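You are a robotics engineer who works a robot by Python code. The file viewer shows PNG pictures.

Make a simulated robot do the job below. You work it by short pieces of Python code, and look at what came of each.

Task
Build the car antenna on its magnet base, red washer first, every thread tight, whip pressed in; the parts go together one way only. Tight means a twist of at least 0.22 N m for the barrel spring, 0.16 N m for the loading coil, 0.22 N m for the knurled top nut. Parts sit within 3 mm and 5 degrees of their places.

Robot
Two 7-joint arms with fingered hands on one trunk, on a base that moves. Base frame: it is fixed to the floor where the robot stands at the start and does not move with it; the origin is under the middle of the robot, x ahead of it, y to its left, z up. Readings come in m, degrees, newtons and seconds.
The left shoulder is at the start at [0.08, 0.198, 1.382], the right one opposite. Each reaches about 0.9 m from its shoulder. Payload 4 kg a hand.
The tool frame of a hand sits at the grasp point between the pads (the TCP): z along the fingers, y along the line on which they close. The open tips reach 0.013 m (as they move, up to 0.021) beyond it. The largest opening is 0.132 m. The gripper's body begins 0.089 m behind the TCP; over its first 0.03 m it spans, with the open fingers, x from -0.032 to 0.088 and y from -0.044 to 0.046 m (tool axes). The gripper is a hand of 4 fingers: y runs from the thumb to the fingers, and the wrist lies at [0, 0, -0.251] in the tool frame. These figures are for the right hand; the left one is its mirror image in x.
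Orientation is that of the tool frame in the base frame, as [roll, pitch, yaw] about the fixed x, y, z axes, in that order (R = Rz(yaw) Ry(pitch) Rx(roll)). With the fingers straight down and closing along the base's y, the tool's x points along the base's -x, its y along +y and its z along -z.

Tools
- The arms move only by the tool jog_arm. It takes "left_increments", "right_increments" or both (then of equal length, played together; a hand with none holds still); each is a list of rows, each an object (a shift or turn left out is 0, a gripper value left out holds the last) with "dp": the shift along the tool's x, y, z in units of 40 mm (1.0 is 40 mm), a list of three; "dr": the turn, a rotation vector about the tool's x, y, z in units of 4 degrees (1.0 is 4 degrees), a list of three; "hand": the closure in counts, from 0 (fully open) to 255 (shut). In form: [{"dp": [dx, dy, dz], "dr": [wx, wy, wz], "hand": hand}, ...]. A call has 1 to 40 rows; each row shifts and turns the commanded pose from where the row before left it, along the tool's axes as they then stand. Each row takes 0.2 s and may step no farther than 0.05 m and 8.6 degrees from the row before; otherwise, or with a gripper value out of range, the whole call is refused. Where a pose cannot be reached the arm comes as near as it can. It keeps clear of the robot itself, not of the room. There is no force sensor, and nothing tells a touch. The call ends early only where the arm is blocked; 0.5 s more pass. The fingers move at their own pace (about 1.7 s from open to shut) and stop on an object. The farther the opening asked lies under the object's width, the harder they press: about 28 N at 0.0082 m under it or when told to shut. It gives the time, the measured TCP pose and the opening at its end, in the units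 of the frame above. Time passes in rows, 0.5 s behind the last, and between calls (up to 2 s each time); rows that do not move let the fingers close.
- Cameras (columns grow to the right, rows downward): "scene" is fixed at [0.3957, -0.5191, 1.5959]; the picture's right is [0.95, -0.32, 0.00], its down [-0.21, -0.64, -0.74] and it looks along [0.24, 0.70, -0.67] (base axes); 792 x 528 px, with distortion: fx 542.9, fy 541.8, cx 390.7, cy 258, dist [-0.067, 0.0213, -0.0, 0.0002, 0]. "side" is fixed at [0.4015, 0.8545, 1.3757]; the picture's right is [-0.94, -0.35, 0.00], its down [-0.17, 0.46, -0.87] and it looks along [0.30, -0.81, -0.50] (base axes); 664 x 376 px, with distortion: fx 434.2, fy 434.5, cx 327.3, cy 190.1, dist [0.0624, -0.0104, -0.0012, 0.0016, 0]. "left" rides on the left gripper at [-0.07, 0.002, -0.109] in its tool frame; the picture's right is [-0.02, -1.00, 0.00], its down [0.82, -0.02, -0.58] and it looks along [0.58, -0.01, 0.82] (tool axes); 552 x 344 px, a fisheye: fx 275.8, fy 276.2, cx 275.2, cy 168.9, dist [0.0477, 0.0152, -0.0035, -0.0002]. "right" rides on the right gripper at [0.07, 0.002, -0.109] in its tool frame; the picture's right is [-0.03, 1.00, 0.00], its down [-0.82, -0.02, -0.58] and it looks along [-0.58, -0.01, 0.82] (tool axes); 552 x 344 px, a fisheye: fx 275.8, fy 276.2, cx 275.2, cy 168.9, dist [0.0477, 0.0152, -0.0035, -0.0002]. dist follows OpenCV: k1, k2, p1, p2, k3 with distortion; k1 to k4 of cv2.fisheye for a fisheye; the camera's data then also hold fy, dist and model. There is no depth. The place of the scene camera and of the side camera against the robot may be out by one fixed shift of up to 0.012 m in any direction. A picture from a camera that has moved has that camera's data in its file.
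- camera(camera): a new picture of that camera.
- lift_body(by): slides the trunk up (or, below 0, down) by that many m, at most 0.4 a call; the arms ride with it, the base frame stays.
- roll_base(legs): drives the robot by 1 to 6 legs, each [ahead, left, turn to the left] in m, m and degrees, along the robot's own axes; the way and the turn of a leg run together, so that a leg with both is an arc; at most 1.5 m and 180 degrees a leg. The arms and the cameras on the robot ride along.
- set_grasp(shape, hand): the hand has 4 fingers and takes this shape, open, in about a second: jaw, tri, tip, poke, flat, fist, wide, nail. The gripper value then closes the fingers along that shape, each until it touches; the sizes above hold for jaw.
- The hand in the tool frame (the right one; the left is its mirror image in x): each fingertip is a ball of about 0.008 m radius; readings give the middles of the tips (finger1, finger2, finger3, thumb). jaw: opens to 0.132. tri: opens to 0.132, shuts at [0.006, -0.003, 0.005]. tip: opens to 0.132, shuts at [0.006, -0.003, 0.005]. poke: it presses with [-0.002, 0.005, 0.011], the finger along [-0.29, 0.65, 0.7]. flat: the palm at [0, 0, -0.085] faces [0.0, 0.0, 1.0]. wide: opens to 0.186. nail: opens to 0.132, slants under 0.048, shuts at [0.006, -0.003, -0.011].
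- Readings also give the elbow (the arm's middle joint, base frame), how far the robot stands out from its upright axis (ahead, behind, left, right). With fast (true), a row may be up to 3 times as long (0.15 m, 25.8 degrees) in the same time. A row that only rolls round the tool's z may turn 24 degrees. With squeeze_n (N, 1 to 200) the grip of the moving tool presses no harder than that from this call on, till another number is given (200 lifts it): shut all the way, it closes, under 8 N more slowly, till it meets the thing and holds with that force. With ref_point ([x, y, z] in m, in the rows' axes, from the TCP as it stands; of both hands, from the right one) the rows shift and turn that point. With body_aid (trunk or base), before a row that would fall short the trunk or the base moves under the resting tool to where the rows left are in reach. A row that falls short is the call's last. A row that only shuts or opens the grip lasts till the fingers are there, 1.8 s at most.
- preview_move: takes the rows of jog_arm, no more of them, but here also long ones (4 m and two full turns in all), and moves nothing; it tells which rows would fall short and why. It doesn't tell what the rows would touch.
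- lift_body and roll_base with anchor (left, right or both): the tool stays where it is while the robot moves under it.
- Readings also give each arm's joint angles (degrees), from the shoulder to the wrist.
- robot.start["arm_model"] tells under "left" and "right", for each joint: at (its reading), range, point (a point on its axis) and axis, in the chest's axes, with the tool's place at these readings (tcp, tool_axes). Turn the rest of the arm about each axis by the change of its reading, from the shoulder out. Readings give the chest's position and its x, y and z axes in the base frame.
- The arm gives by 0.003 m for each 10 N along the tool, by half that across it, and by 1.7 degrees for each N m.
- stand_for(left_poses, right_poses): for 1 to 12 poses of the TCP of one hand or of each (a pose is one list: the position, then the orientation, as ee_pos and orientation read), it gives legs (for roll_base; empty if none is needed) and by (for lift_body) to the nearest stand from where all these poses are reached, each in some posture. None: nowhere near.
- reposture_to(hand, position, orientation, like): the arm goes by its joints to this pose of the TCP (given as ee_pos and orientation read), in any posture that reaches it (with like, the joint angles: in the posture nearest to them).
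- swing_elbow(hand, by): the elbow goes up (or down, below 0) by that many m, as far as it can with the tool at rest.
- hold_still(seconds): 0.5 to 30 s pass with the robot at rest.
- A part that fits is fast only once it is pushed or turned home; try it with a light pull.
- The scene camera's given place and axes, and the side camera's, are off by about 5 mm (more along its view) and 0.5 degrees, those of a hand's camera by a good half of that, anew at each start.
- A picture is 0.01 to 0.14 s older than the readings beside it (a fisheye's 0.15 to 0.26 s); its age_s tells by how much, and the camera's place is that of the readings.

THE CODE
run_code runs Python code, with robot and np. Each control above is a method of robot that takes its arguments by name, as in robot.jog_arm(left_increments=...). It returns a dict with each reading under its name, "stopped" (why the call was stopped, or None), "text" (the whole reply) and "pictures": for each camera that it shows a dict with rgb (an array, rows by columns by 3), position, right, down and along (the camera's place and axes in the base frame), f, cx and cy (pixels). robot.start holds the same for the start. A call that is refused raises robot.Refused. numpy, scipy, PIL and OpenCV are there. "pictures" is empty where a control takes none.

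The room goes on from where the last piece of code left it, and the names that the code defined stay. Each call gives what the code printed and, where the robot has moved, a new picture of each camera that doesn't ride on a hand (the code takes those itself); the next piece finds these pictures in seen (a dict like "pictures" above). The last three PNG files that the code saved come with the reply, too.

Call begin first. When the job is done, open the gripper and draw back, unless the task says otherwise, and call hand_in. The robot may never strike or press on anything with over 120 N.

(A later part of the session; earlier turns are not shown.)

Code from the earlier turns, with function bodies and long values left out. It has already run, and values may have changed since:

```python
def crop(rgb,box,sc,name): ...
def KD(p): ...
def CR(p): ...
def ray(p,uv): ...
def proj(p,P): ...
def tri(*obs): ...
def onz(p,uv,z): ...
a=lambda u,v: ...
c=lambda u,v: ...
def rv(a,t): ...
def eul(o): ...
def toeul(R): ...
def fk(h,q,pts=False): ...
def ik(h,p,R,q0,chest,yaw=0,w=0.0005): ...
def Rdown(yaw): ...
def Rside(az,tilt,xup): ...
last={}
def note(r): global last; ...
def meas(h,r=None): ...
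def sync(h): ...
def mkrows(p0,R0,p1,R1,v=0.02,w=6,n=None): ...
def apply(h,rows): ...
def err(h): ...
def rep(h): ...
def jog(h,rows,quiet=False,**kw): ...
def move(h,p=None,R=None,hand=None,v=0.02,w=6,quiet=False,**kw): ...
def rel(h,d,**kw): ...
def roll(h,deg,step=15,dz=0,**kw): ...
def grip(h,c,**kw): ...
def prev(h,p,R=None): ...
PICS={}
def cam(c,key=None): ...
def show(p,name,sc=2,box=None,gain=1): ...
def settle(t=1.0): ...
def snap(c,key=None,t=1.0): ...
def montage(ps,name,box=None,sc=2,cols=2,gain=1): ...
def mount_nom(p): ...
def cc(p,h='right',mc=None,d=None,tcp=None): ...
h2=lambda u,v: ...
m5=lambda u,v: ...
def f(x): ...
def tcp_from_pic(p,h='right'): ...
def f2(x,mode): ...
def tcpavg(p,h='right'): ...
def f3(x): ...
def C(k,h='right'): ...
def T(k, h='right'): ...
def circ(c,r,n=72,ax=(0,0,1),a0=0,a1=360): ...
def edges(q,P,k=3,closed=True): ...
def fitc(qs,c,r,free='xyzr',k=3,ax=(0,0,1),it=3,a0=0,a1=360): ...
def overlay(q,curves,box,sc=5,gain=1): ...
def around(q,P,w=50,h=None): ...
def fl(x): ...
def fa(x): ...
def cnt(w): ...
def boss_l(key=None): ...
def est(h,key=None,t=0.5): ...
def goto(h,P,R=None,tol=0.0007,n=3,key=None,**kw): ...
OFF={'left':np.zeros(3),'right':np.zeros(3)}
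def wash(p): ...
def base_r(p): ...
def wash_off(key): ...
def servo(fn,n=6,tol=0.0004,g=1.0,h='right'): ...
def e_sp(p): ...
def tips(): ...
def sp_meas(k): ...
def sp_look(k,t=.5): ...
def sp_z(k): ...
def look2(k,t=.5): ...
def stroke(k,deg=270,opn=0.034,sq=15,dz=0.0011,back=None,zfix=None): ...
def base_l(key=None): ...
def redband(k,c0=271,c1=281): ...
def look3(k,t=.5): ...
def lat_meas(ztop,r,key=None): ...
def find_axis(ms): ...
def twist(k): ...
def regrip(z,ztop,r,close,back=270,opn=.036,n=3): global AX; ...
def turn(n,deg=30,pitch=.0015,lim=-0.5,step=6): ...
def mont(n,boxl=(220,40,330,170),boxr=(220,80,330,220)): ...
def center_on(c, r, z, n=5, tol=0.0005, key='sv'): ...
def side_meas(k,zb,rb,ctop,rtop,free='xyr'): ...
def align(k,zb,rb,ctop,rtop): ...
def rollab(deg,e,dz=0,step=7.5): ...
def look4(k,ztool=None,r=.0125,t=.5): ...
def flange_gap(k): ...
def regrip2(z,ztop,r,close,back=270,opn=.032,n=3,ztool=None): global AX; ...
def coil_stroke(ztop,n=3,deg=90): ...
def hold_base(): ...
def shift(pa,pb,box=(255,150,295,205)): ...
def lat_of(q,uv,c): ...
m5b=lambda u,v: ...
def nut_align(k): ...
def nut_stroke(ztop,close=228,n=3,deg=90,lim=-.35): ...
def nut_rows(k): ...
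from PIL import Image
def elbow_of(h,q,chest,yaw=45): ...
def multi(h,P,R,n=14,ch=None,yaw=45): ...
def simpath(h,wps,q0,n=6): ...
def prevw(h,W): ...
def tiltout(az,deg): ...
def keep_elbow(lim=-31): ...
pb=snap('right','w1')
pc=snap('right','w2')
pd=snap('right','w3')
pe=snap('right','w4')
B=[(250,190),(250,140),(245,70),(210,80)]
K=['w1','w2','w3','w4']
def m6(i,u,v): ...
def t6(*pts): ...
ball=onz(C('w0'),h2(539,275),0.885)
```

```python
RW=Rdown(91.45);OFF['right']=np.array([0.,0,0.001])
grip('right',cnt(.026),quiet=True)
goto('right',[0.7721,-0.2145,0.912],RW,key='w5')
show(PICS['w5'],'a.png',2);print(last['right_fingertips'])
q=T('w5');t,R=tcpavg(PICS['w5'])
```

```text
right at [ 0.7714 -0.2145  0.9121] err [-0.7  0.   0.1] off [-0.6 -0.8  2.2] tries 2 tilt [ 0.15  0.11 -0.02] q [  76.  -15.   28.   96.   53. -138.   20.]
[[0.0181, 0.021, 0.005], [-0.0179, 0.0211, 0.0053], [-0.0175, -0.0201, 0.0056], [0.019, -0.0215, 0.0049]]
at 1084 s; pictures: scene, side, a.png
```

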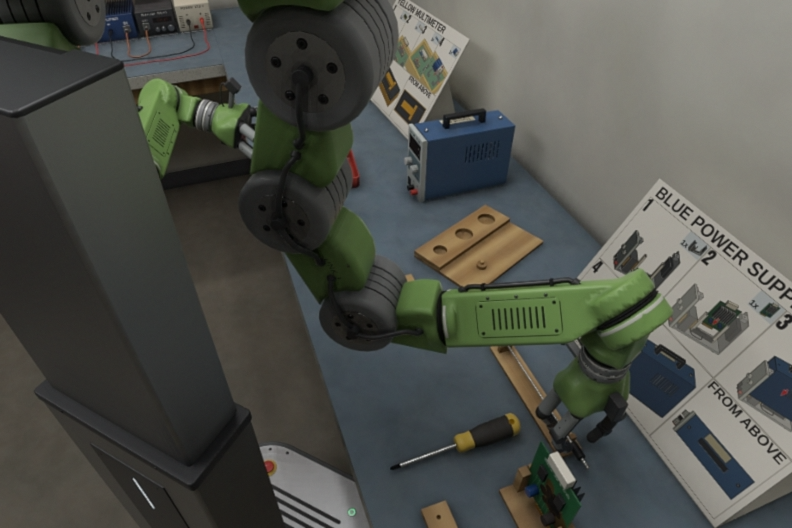

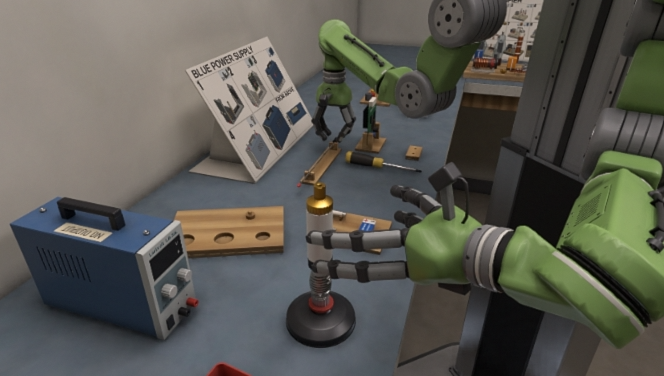

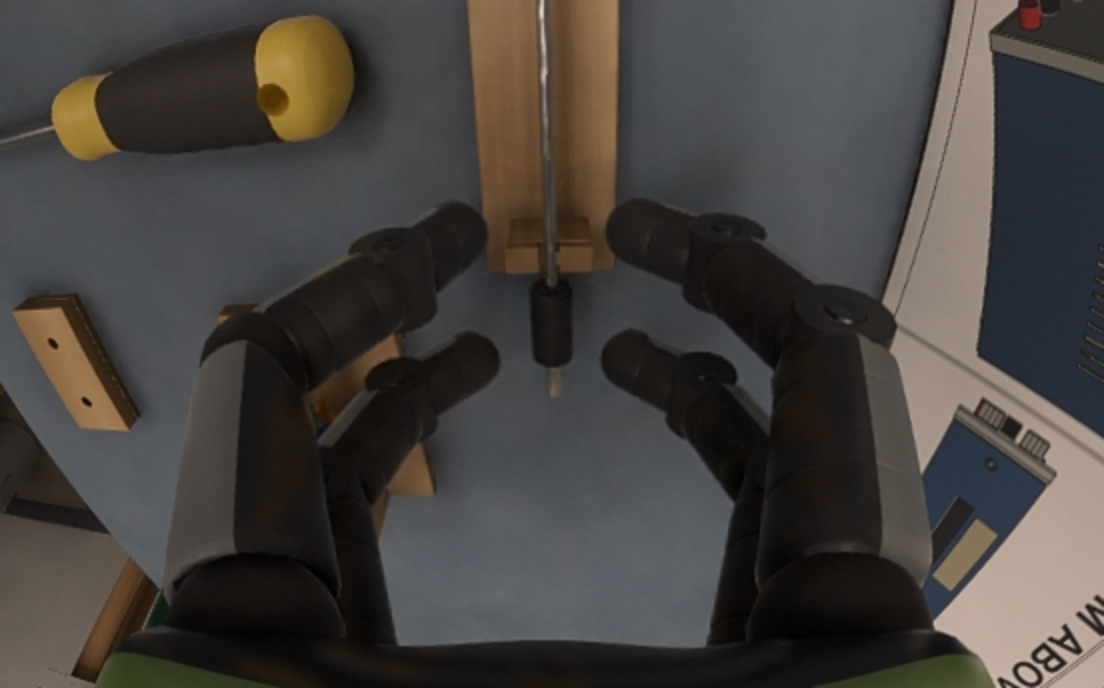

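```python
p=goto('right',[0.7718,-0.2145,0.8897],RW,key='w6',v=0.008)
q=T('w6')
xs=np.linspace(-.048,.07,60)
def line_t(y=0,z=.004,x=xs): return np.c_[x,np.full(len(x),y),np.full(len(x),z)]
im=overlay(q,[line_t(),circ(np.array([-.008,0,.004]),.006,ax=(1,0,0)),circ(np.array([-.0335,0,.004]),.006,ax=(1,0,0))],np.array([215,0,335,240]),5,1.6)
Image.fromarray(im).save('a.png');show(p,'b.png',2)
```

```text
right at [ 0.7718 -0.2147  0.8886] err [-0.  -0.2 -1.1] off [-0.3  0.9  2.4] tries 3 tilt [0.14 0.07 0.05] q [  76.  -14.   24.   94.   48. -132.   16.]
at 1089 s; pictures: scene, side, a.png, b.png
```

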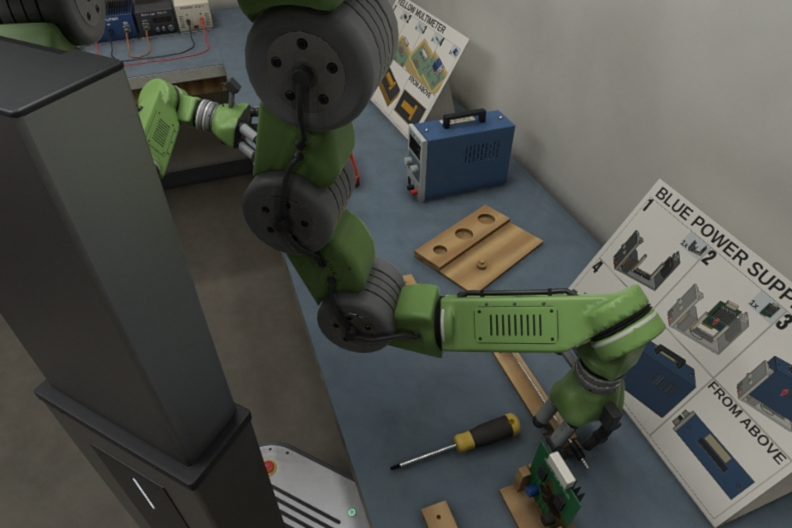

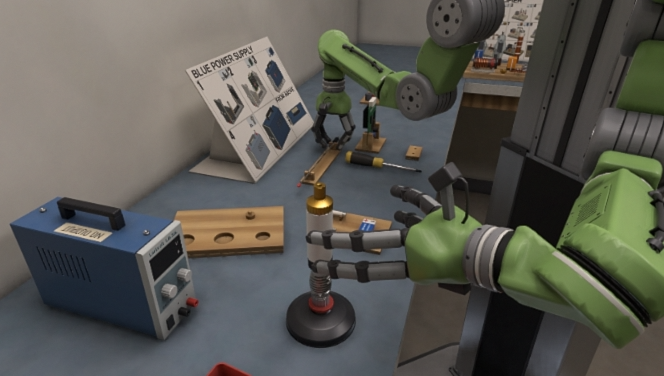

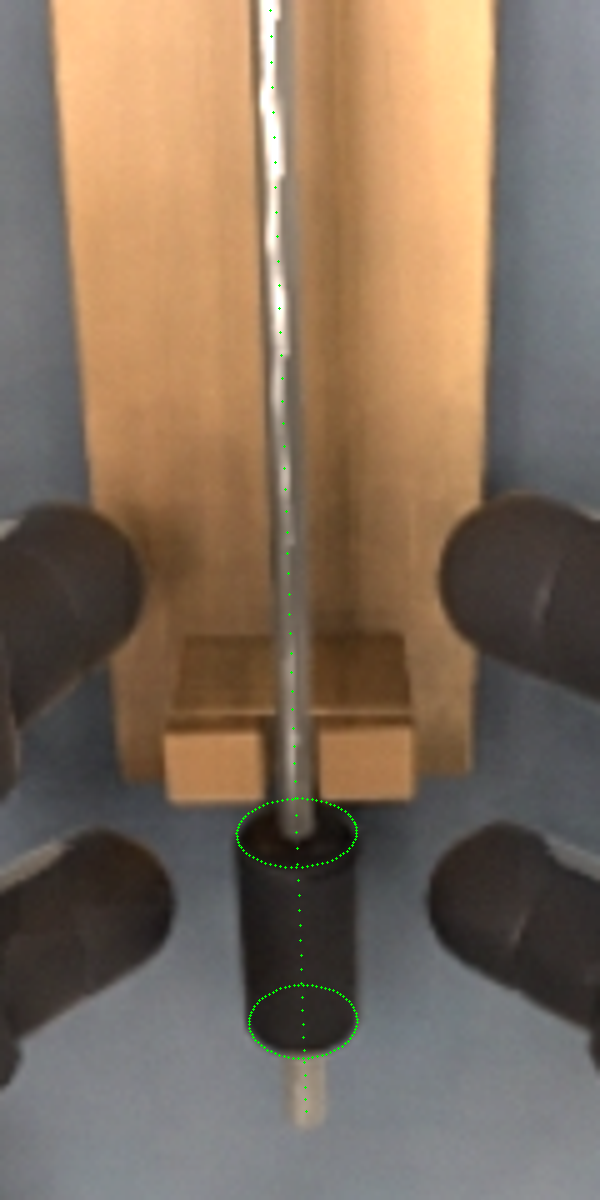

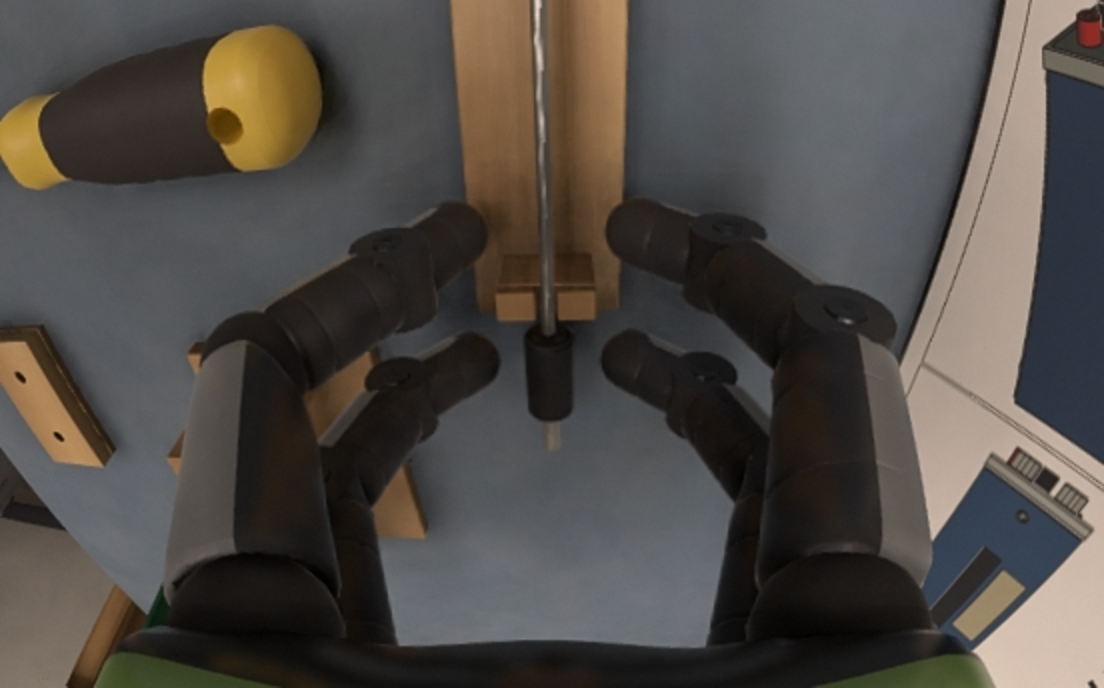

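```python
grip('right',255,squeeze_n=14);p=snap('right','w7',1.5);print(last['right_fingertips'],last['right_width'])
def whip_ov(k,z=.004,y=0,dx=0,box=(215,0,335,240),sc=5,g=1.8):
    return overlay(T(k),[line_t(y,z),circ(np.array([-.008+dx,y,z]),.006,ax=(1,0,0)),circ(np.array([-.0335+dx,y,z]),.006,ax=(1,0,0))],np.array(box),sc,g)
Image.fromarray(whip_ov('w7')).save('a.png')
```

```text
right pos [ 0.7713 -0.2149  0.8886] ori [-179.9, -0.2, 91.5] err mm [-0.2 -1.1 -2.4] deg [ 0.1   0.2  -0.05] w 0.0015 q [  76.  -14.   24.   94.   48. -132.   16.] t 1090.1
[[0.0178, 0.0023, 0.0029], [-0.0177, 0.0048, 0.0021], [-0.0181, -0.0033, 0.002], [0.0189, -0.0039, 0.0044]] 0.0011
at 1092 s; pictures: scene, side, a.png
```

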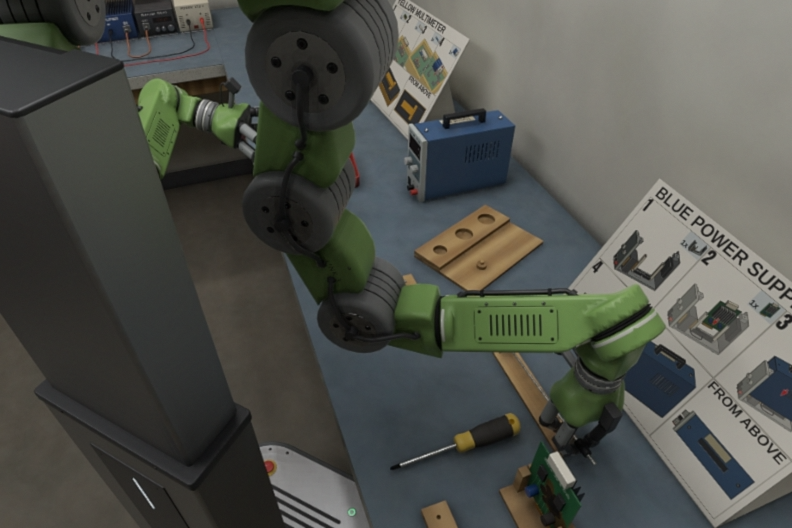

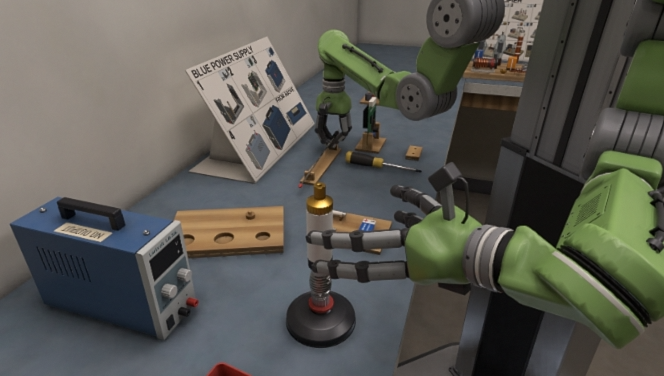

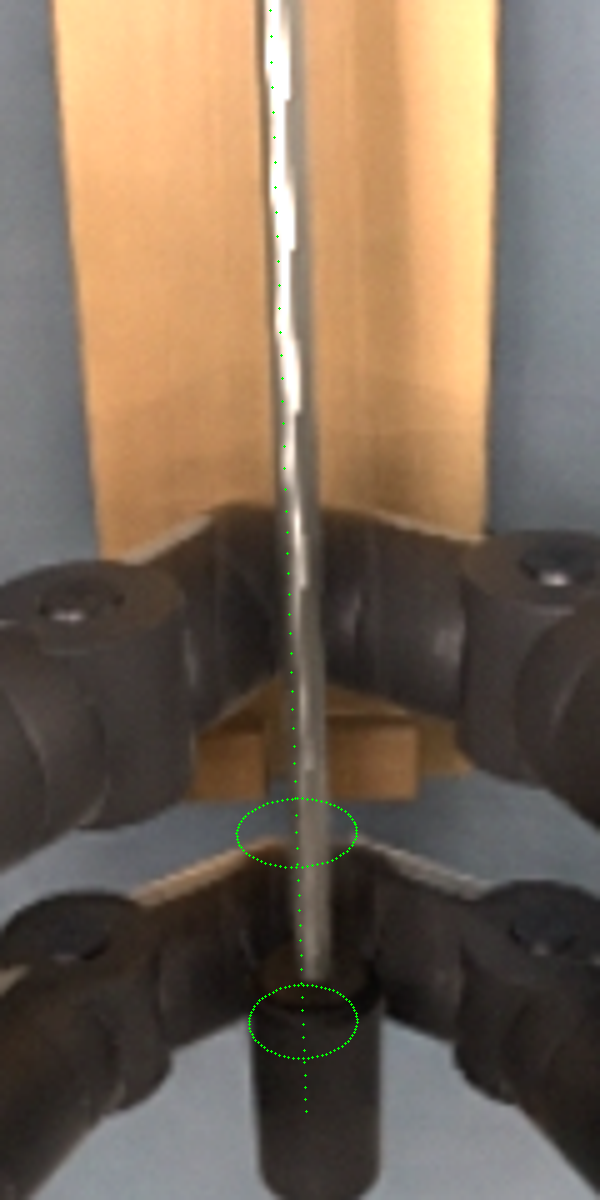

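```python
show(PICS['w7'],'a.png',2,gain=1.5);show(seen['scene'],'b.png',5,(460,300,640,500));show(seen['side'],'c.png',7,(280,90,400,200))
q=T('w7')
def m5(u,v): return (215+u/5-.5,v/5-.5)
a=ray(q,m5(250,985))[1];b=ray(q,m5(381,985))[1];d=.012/np.linalg.norm(a-b);o,dd=ray(q,m5(315,978));print(d,o+dd*d)
q6=T('w6');a=ray(q6,m5(238,835))[1];b=ray(q6,m5(357,835))[1];d=.012/np.linalg.norm(a-b);o,dd=ray(q6,m5(297,833));print(d,o+dd*d)
```

```text
0.12665389486163267 [-0.0122  0.0016 -0.0134]
0.13911695887534245 [-0.0088 -0.      0.005 ]
at 1092 s; pictures: a.png, b.png, c.png
```

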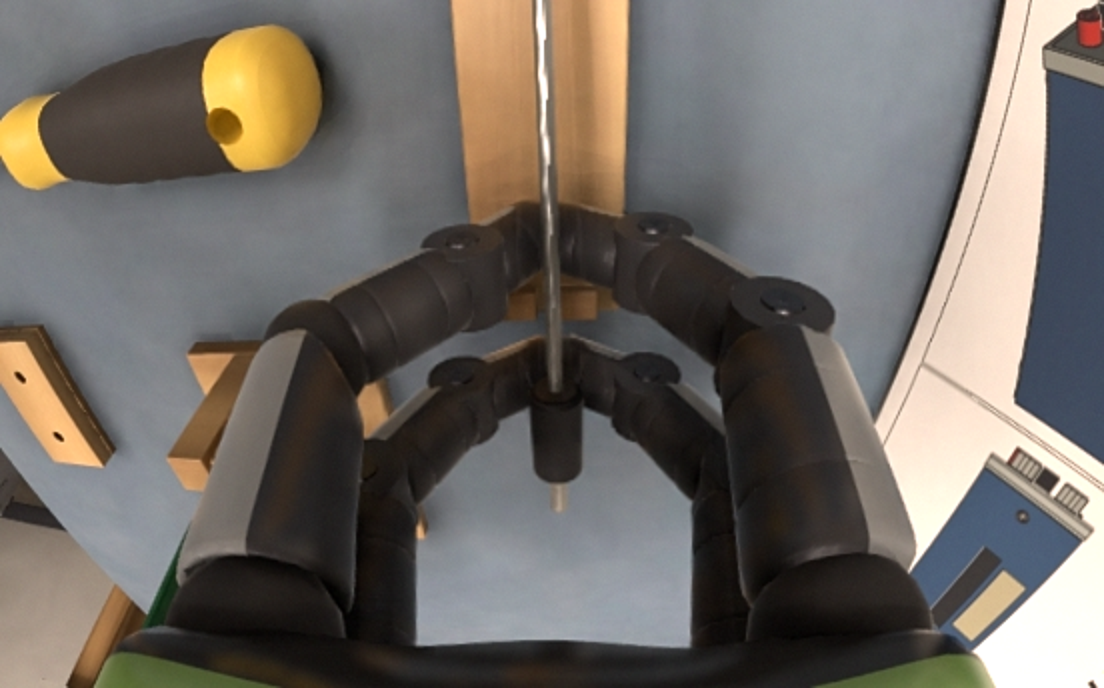

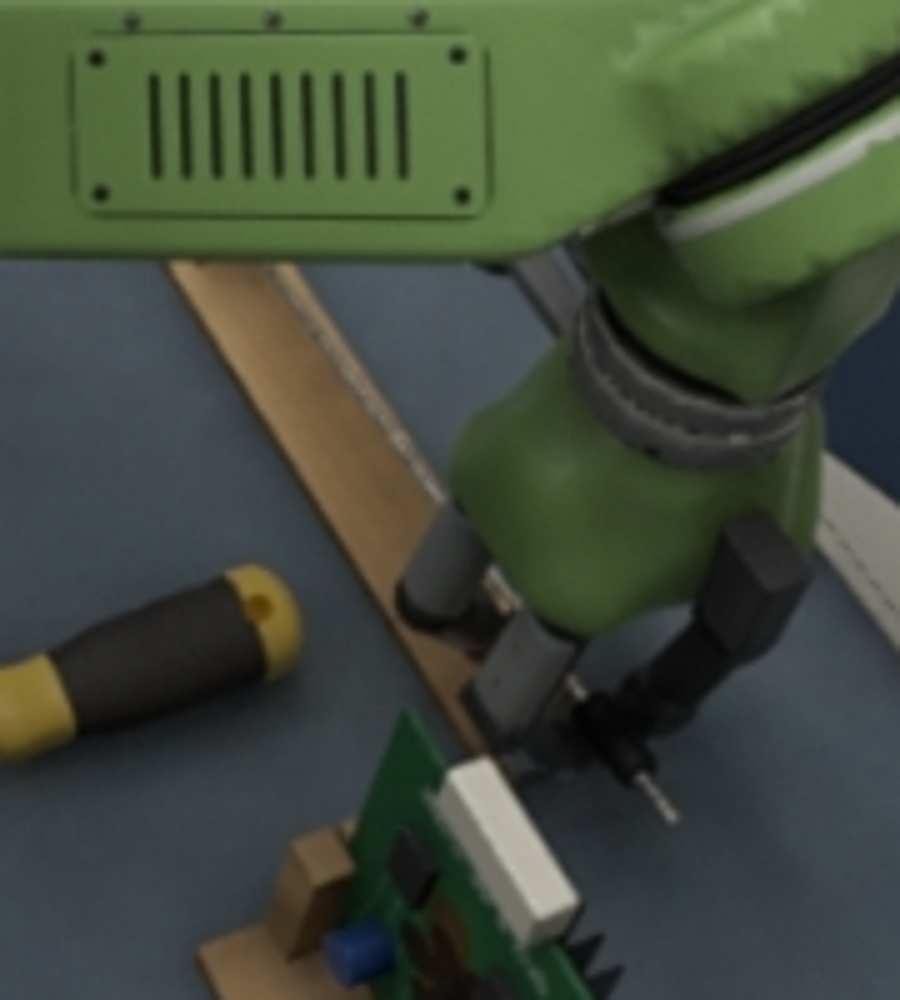

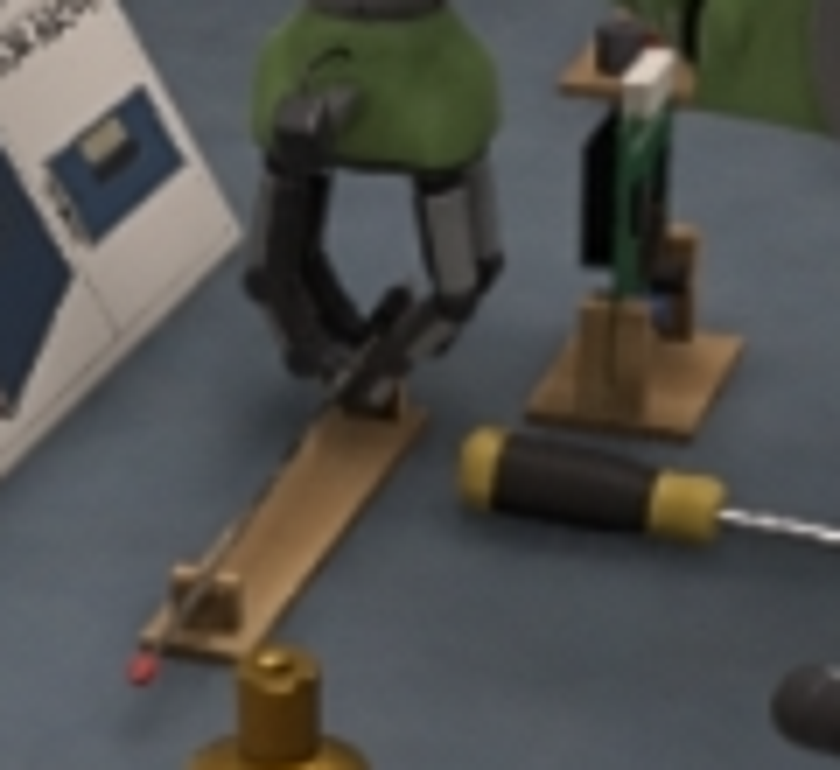

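```python
rel('right',[-0.0005,0,-0.005],v=0.003,quiet=True)
ims=[]
for j,w in enumerate([.001,.005,.009,.013]):
    grip('right',cnt(w),squeeze_n=200,quiet=True);p=snap('right','v%d'%j,.5);print(cnt(w),last['right_fingertips'],last['right_width']);ims.append(whip_ov('v%d'%j,z=-.002,box=(235,60,315,270),sc=4))
Image.fromarray(np.hstack(ims)).save('a.png')
```

```text
253 [[0.0173, 0.0034, 0.0021], [-0.0177, 0.0048, 0.0021], [-0.0182, -0.0007, 0.0009], [0.0191, -0.0036, 0.0028]] 0.0003
244 [[0.0174, 0.0096, 0.0052], [-0.0176, 0.0109, 0.0056], [-0.0173, -0.0106, 0.0048], [0.0191, -0.0112, 0.0048]] 0.0042
235 [[0.0181, 0.0131, 0.0047], [-0.0181, 0.0132, 0.0046], [-0.0181, -0.0129, 0.0054], [0.0186, -0.0127, 0.0053]] 0.0093
227 [[0.0176, 0.0148, 0.005], [-0.018, 0.0149, 0.0052], [-0.0182, -0.0149, 0.0052], [0.0189, -0.0152, 0.0051]] 0.0133
at 1097 s; pictures: scene, side, a.png
```

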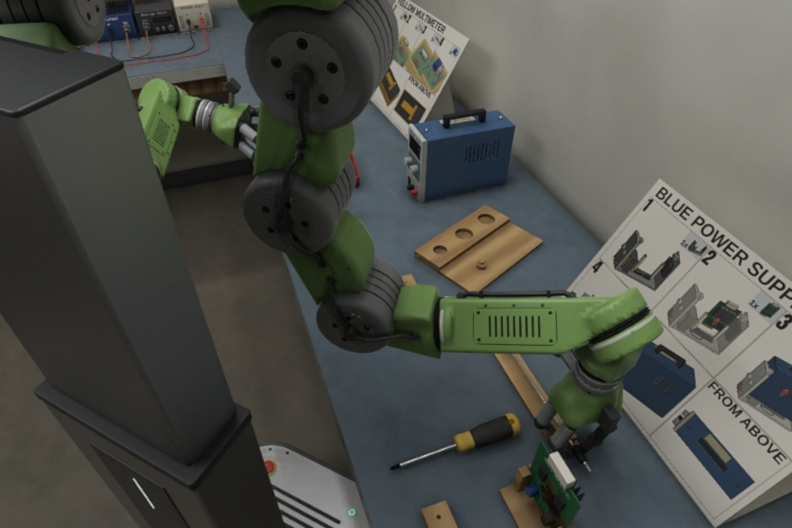

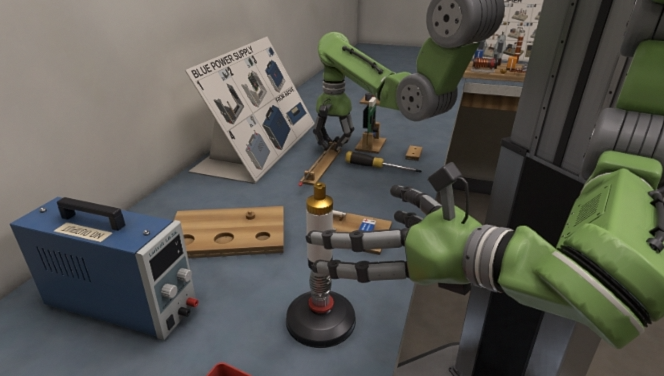

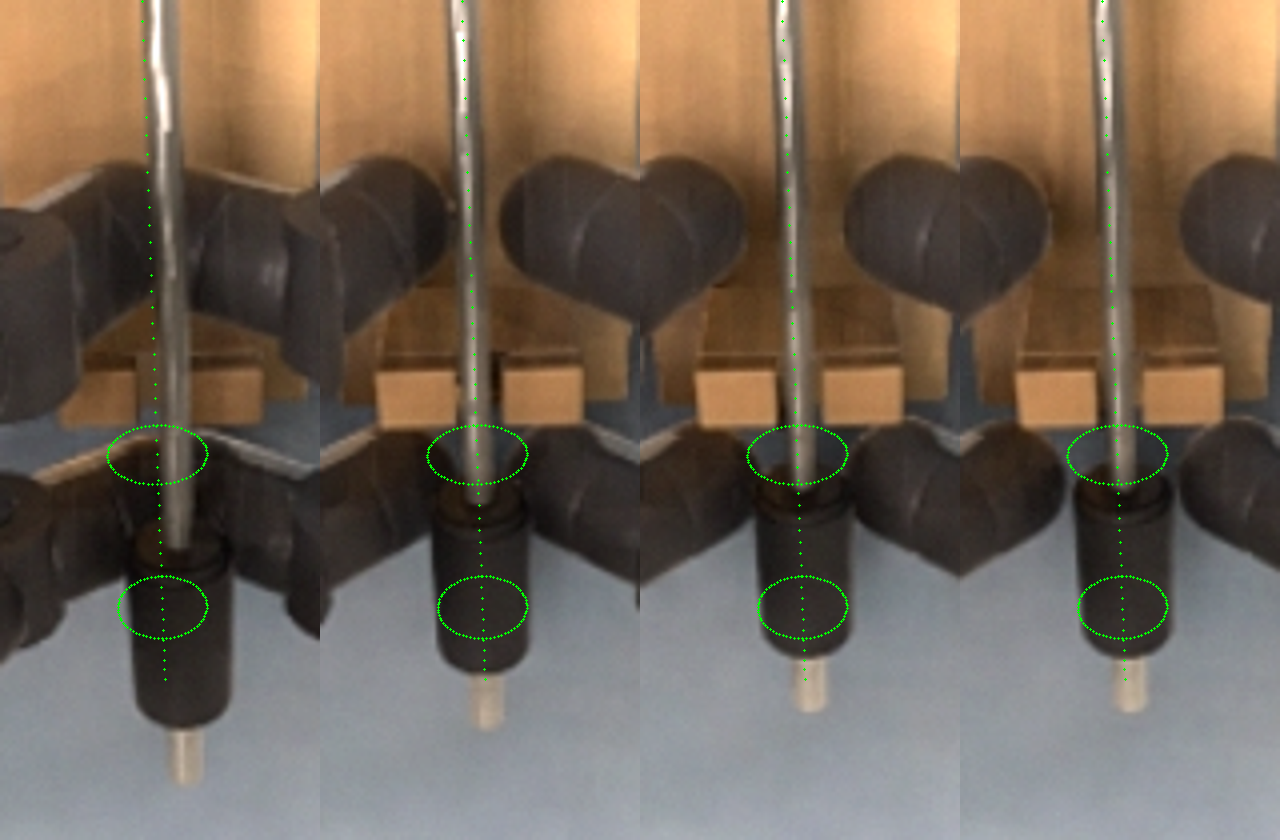

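```python
grip('right',cnt(.020),quiet=True)
p=goto('right',[0.7719,-0.2172,0.8900],RW,key='v4',v=0.004)
ims=[whip_ov('v4',z=.0045,dx=-.0035,box=(235,60,315,270),sc=4)]
grip('right',cnt(.008),quiet=True)
for j,t in enumerate([.5,3,3]):
    p=snap('right','v5%d'%j,t);print(last['right_fingertips'],last['right_width']);ims.append(whip_ov('v5%d'%j,z=.0045,dx=-.0035,box=(235,60,315,270),sc=4))
Image.fromarray(np.hstack(ims)).save('a.png')
```

```text
right at [ 0.7728 -0.2162  0.8891] err [ 0.9  1.  -0.9] off [-0.2 -0.   1.6] tries 3 tilt [0.15 0.09 0.05] q [  76.  -14.   24.   94.   48. -132.   15.]
[[0.0176, 0.0109, 0.0044], [-0.0176, 0.0136, 0.0056], [-0.0174, -0.0136, 0.0061], [0.0187, -0.0126, 0.0054]] 0.0089
[[0.0177, 0.0135, 0.0053], [-0.0176, 0.0136, 0.0056], [-0.0178, -0.0139, 0.0048], [0.0187, -0.0126, 0.0054]] 0.0099
[[0.0177, 0.0135, 0.0053], [-0.0176, 0.0136, 0.0056], [-0.0178, -0.0139, 0.0048], [0.0187, -0.0126, 0.0054]] 0.0097
at 1110 s; pictures: scene, side, a.png
```

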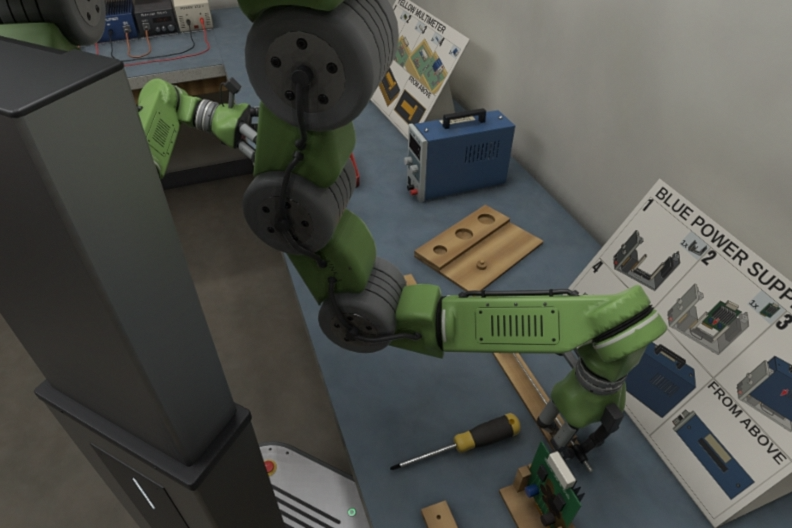

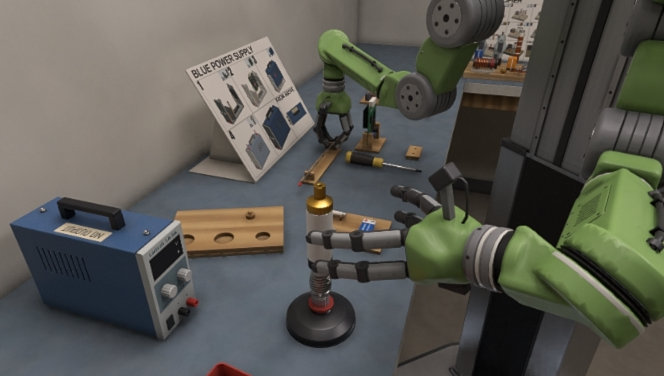

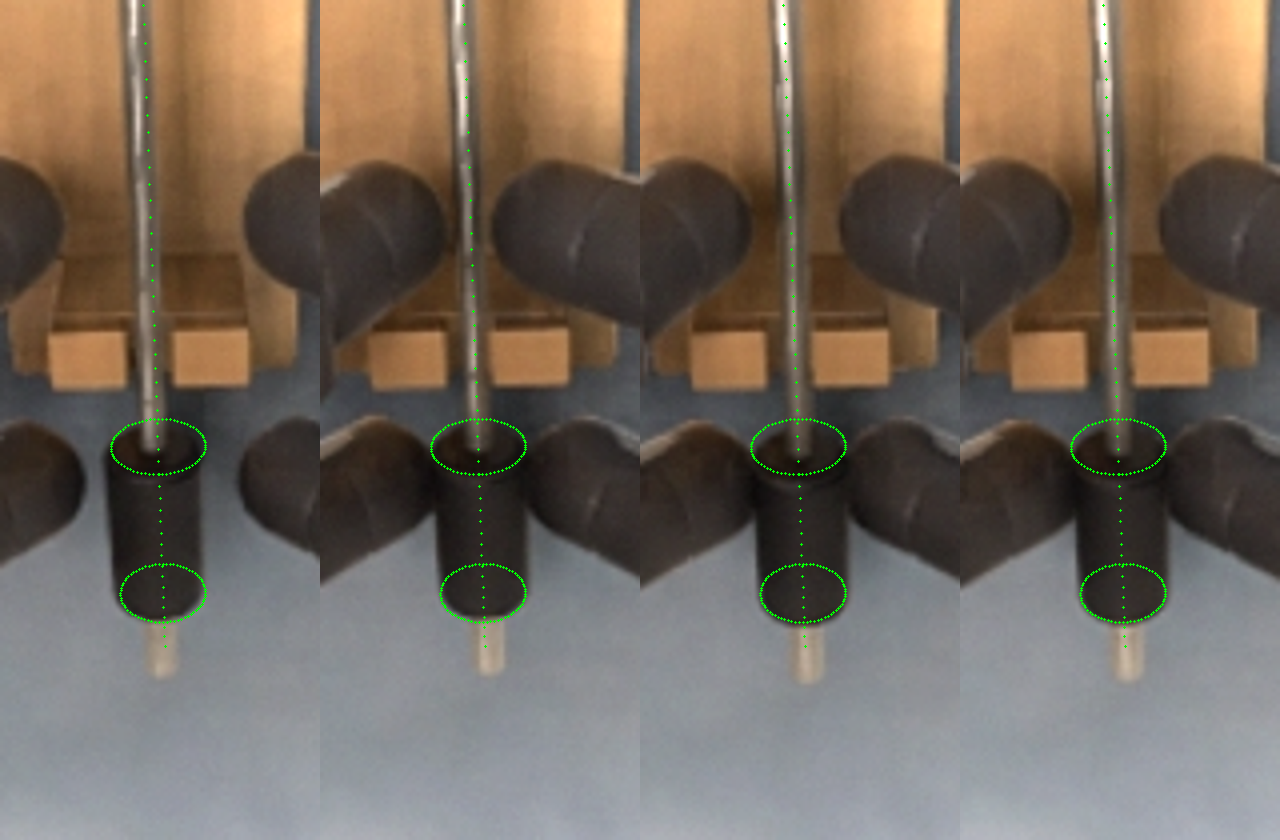

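```python
rel('right',[-0.0005,0.0045,0],v=0.002,quiet=True);p=snap('right','v6',.5);print(tcpavg(p)[0],last['right_fingertips'])
ims=[whip_ov('v6',z=.0045,dx=-.0035,box=(235,60,315,270),sc=4)]
grip('right',cnt(.016),quiet=True)
p=goto('right',[0.7719,-0.2150,0.8900],RW,key='v7',v=0.004,n=2)
ims.append(whip_ov('v7',z=.0045,dx=0,box=(235,60,315,270),sc=4))
Image.fromarray(np.hstack(ims)).save('a.png')
```

```text
[ 0.773  -0.212   0.8888] [[0.0177, 0.0135, 0.0053], [-0.0176, 0.0136, 0.0056], [-0.0178, -0.0139, 0.0048], [0.0187, -0.0126, 0.0054]]
right at [ 0.7726 -0.2145  0.89  ] err [0.7 0.5 0. ] off [-1.2  1.1  2.2] tries 2 tilt [0.17 0.08 0.04] q [  76.  -14.   24.   94.   48. -132.   16.]
at 1115 s; pictures: scene, side, a.png
```

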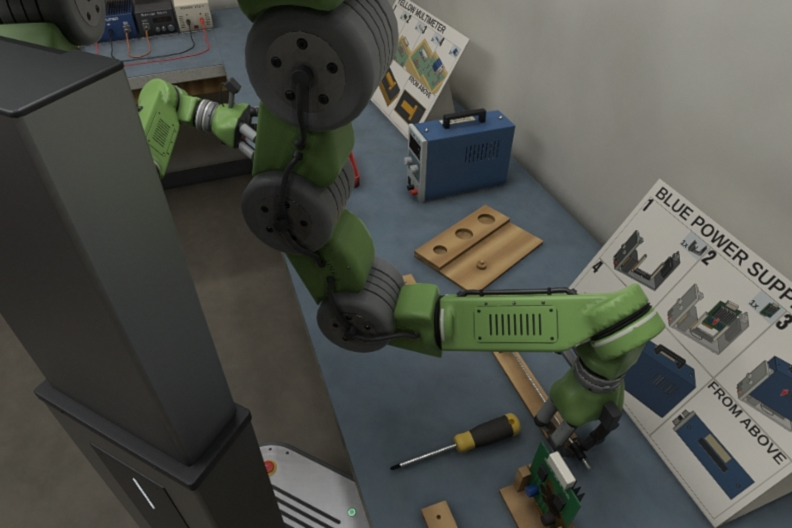

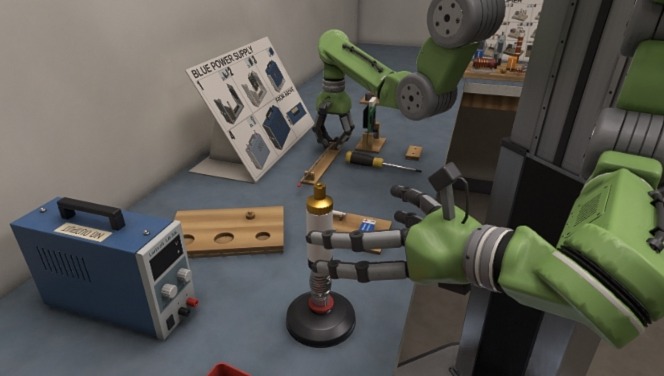

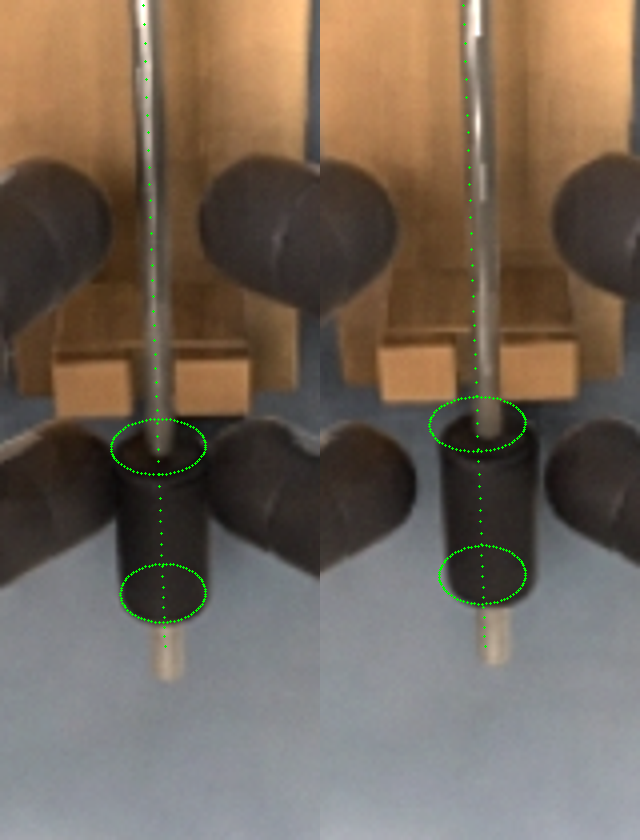

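```python
grip('right',255,squeeze_n=5,quiet=True);ims=[]
for j,t in enumerate([.5,1,2,3]):
    p=snap('right','v8%d'%j,t);print(last['right_fingertips'],last['right_width']);ims.append(whip_ov('v8%d'%j,z=.0045,dx=-.001,box=(235,60,315,270),sc=4))
Image.fromarray(np.hstack(ims)).save('a.png')
```

```text
[[0.018, 0.0072, 0.005], [-0.0181, 0.0123, 0.0054], [-0.0181, -0.0116, 0.0062], [0.0194, -0.0083, 0.0049]] 0.0023
[[0.018, 0.0072, 0.005], [-0.0181, 0.0123, 0.0054], [-0.0181, -0.0116, 0.0062], [0.0194, -0.0083, 0.0049]] 0.0023
[[0.018, 0.0072, 0.005], [-0.0181, 0.0123, 0.0054], [-0.0176, -0.0124, 0.0059], [0.0193, -0.0065, 0.0048]] 0.0024
[[0.018, 0.0072, 0.005], [-0.0181, 0.0123, 0.0054], [-0.0176, -0.0124, 0.0059], [0.0193, -0.0065, 0.0048]] 0.0024
at 1123 s; pictures: scene, side, a.png
```

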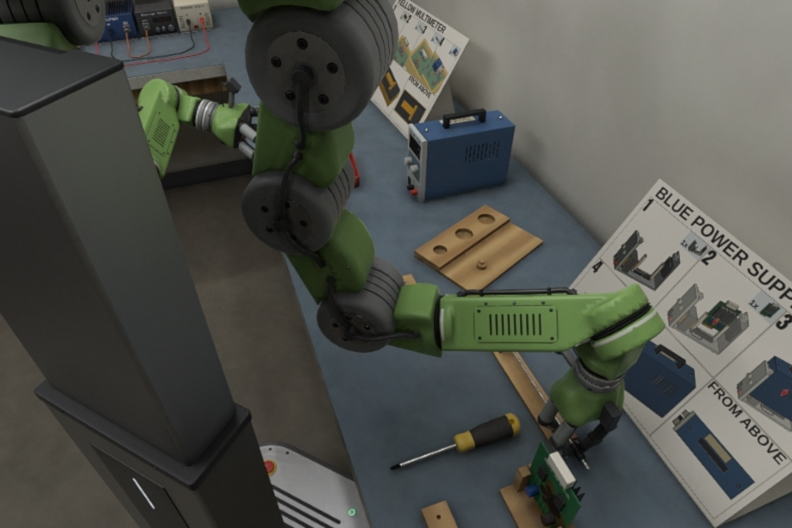

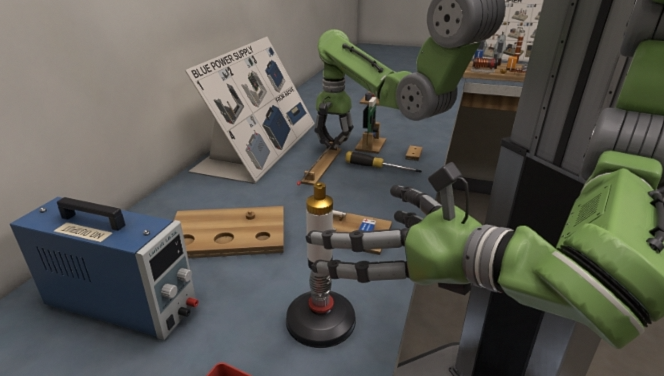

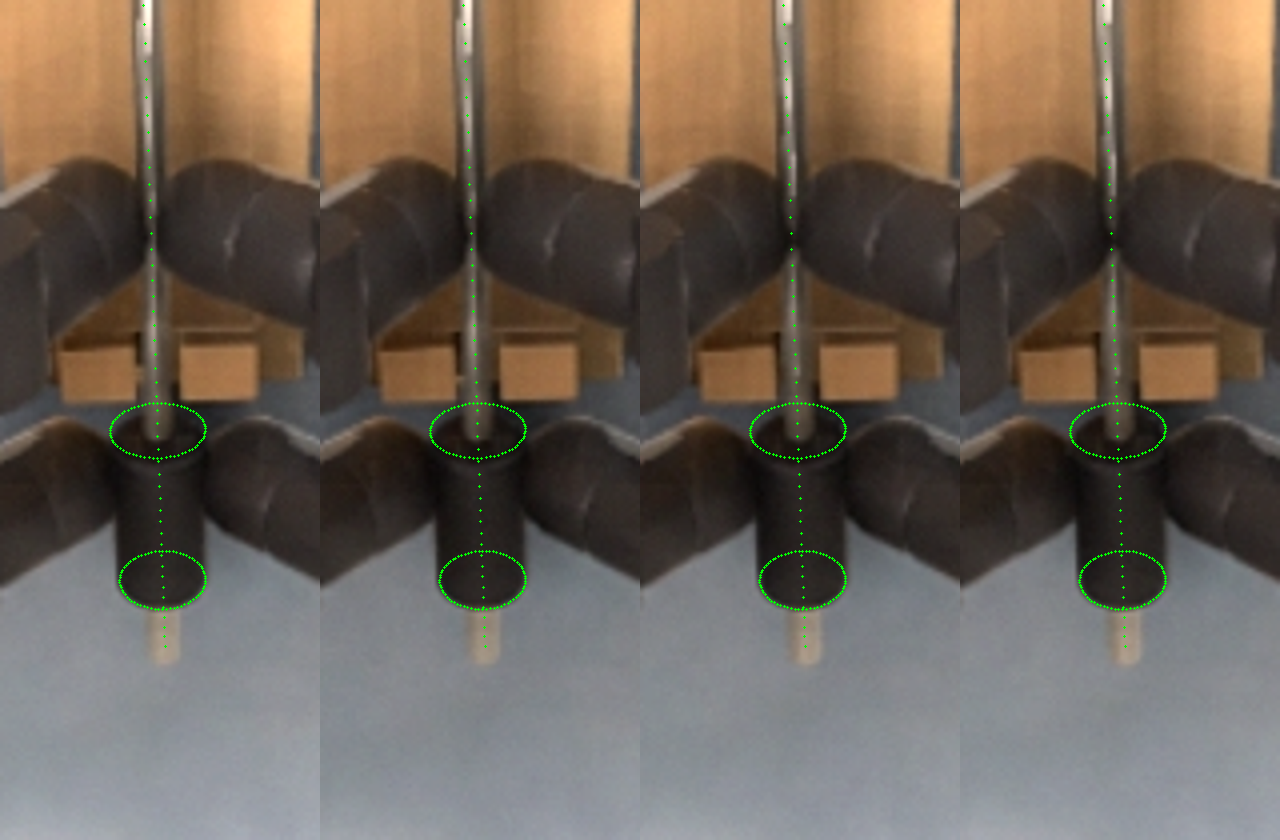

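```python
def redtip(p,box):
    a=p['rgb'][box[1]:box[3],box[0]:box[2]].astype(float);m=np.clip(a[...,0]-1.45*np.maximum(a[...,1],a[...,2])-8,0,None)
    if m.sum()<1: return None
    yy,xx=np.mgrid[box[1]:box[3],box[0]:box[2]];return np.array([(m*xx).sum(),(m*yy).sum()])/m.sum()
s=cam('side','s_a');print(redtip(s,(285,160,312,195)))
rel('right',[0,0,0.010],v=0.002,quiet=True);ims=[]
for j,t in enumerate([.5,2,3]):
    p=snap('right','v9%d'%j,t);s=cam('side','s_b%d'%j);print(tcpavg(p)[0],redtip(s,(285,160,312,195)),last['right_fingertips'],last['right_width']);ims.append(whip_ov('v9%d'%j,z=.0045,dx=-.001,box=(235,0,315,270),sc=4))
Image.fromarray(np.hstack(ims)).save('a.png');montage([PICS['s_a'],PICS['s_b0'],PICS['s_b2']],'b.png',(285,120,355,200),7,cols=3,gain=1.4)
```

```text
[298.606  182.6995]
[ 0.7714 -0.2127  0.9011] [297.9055 178.9234] [[0.0182, 0.0081, 0.0046], [-0.0181, 0.0123, 0.0054], [-0.0176, -0.0124, 0.0059], [0.0193, -0.0065, 0.0048]] 0.0027
[ 0.7714 -0.2126  0.9011] [297.9082 178.9401] [[0.0182, 0.0081, 0.0046], [-0.0181, 0.0123, 0.0054], [-0.0176, -0.0124, 0.0059], [0.0193, -0.0065, 0.0048]] 0.0027
[ 0.7714 -0.2126  0.9011] [297.9178 178.9252] [[0.0182, 0.0081, 0.0046], [-0.0181, 0.0123, 0.0054], [-0.0176, -0.0124, 0.0059], [0.0193, -0.0065, 0.0048]] 0.0027
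at 1130 s; pictures: scene, side, a.png, b.png
```

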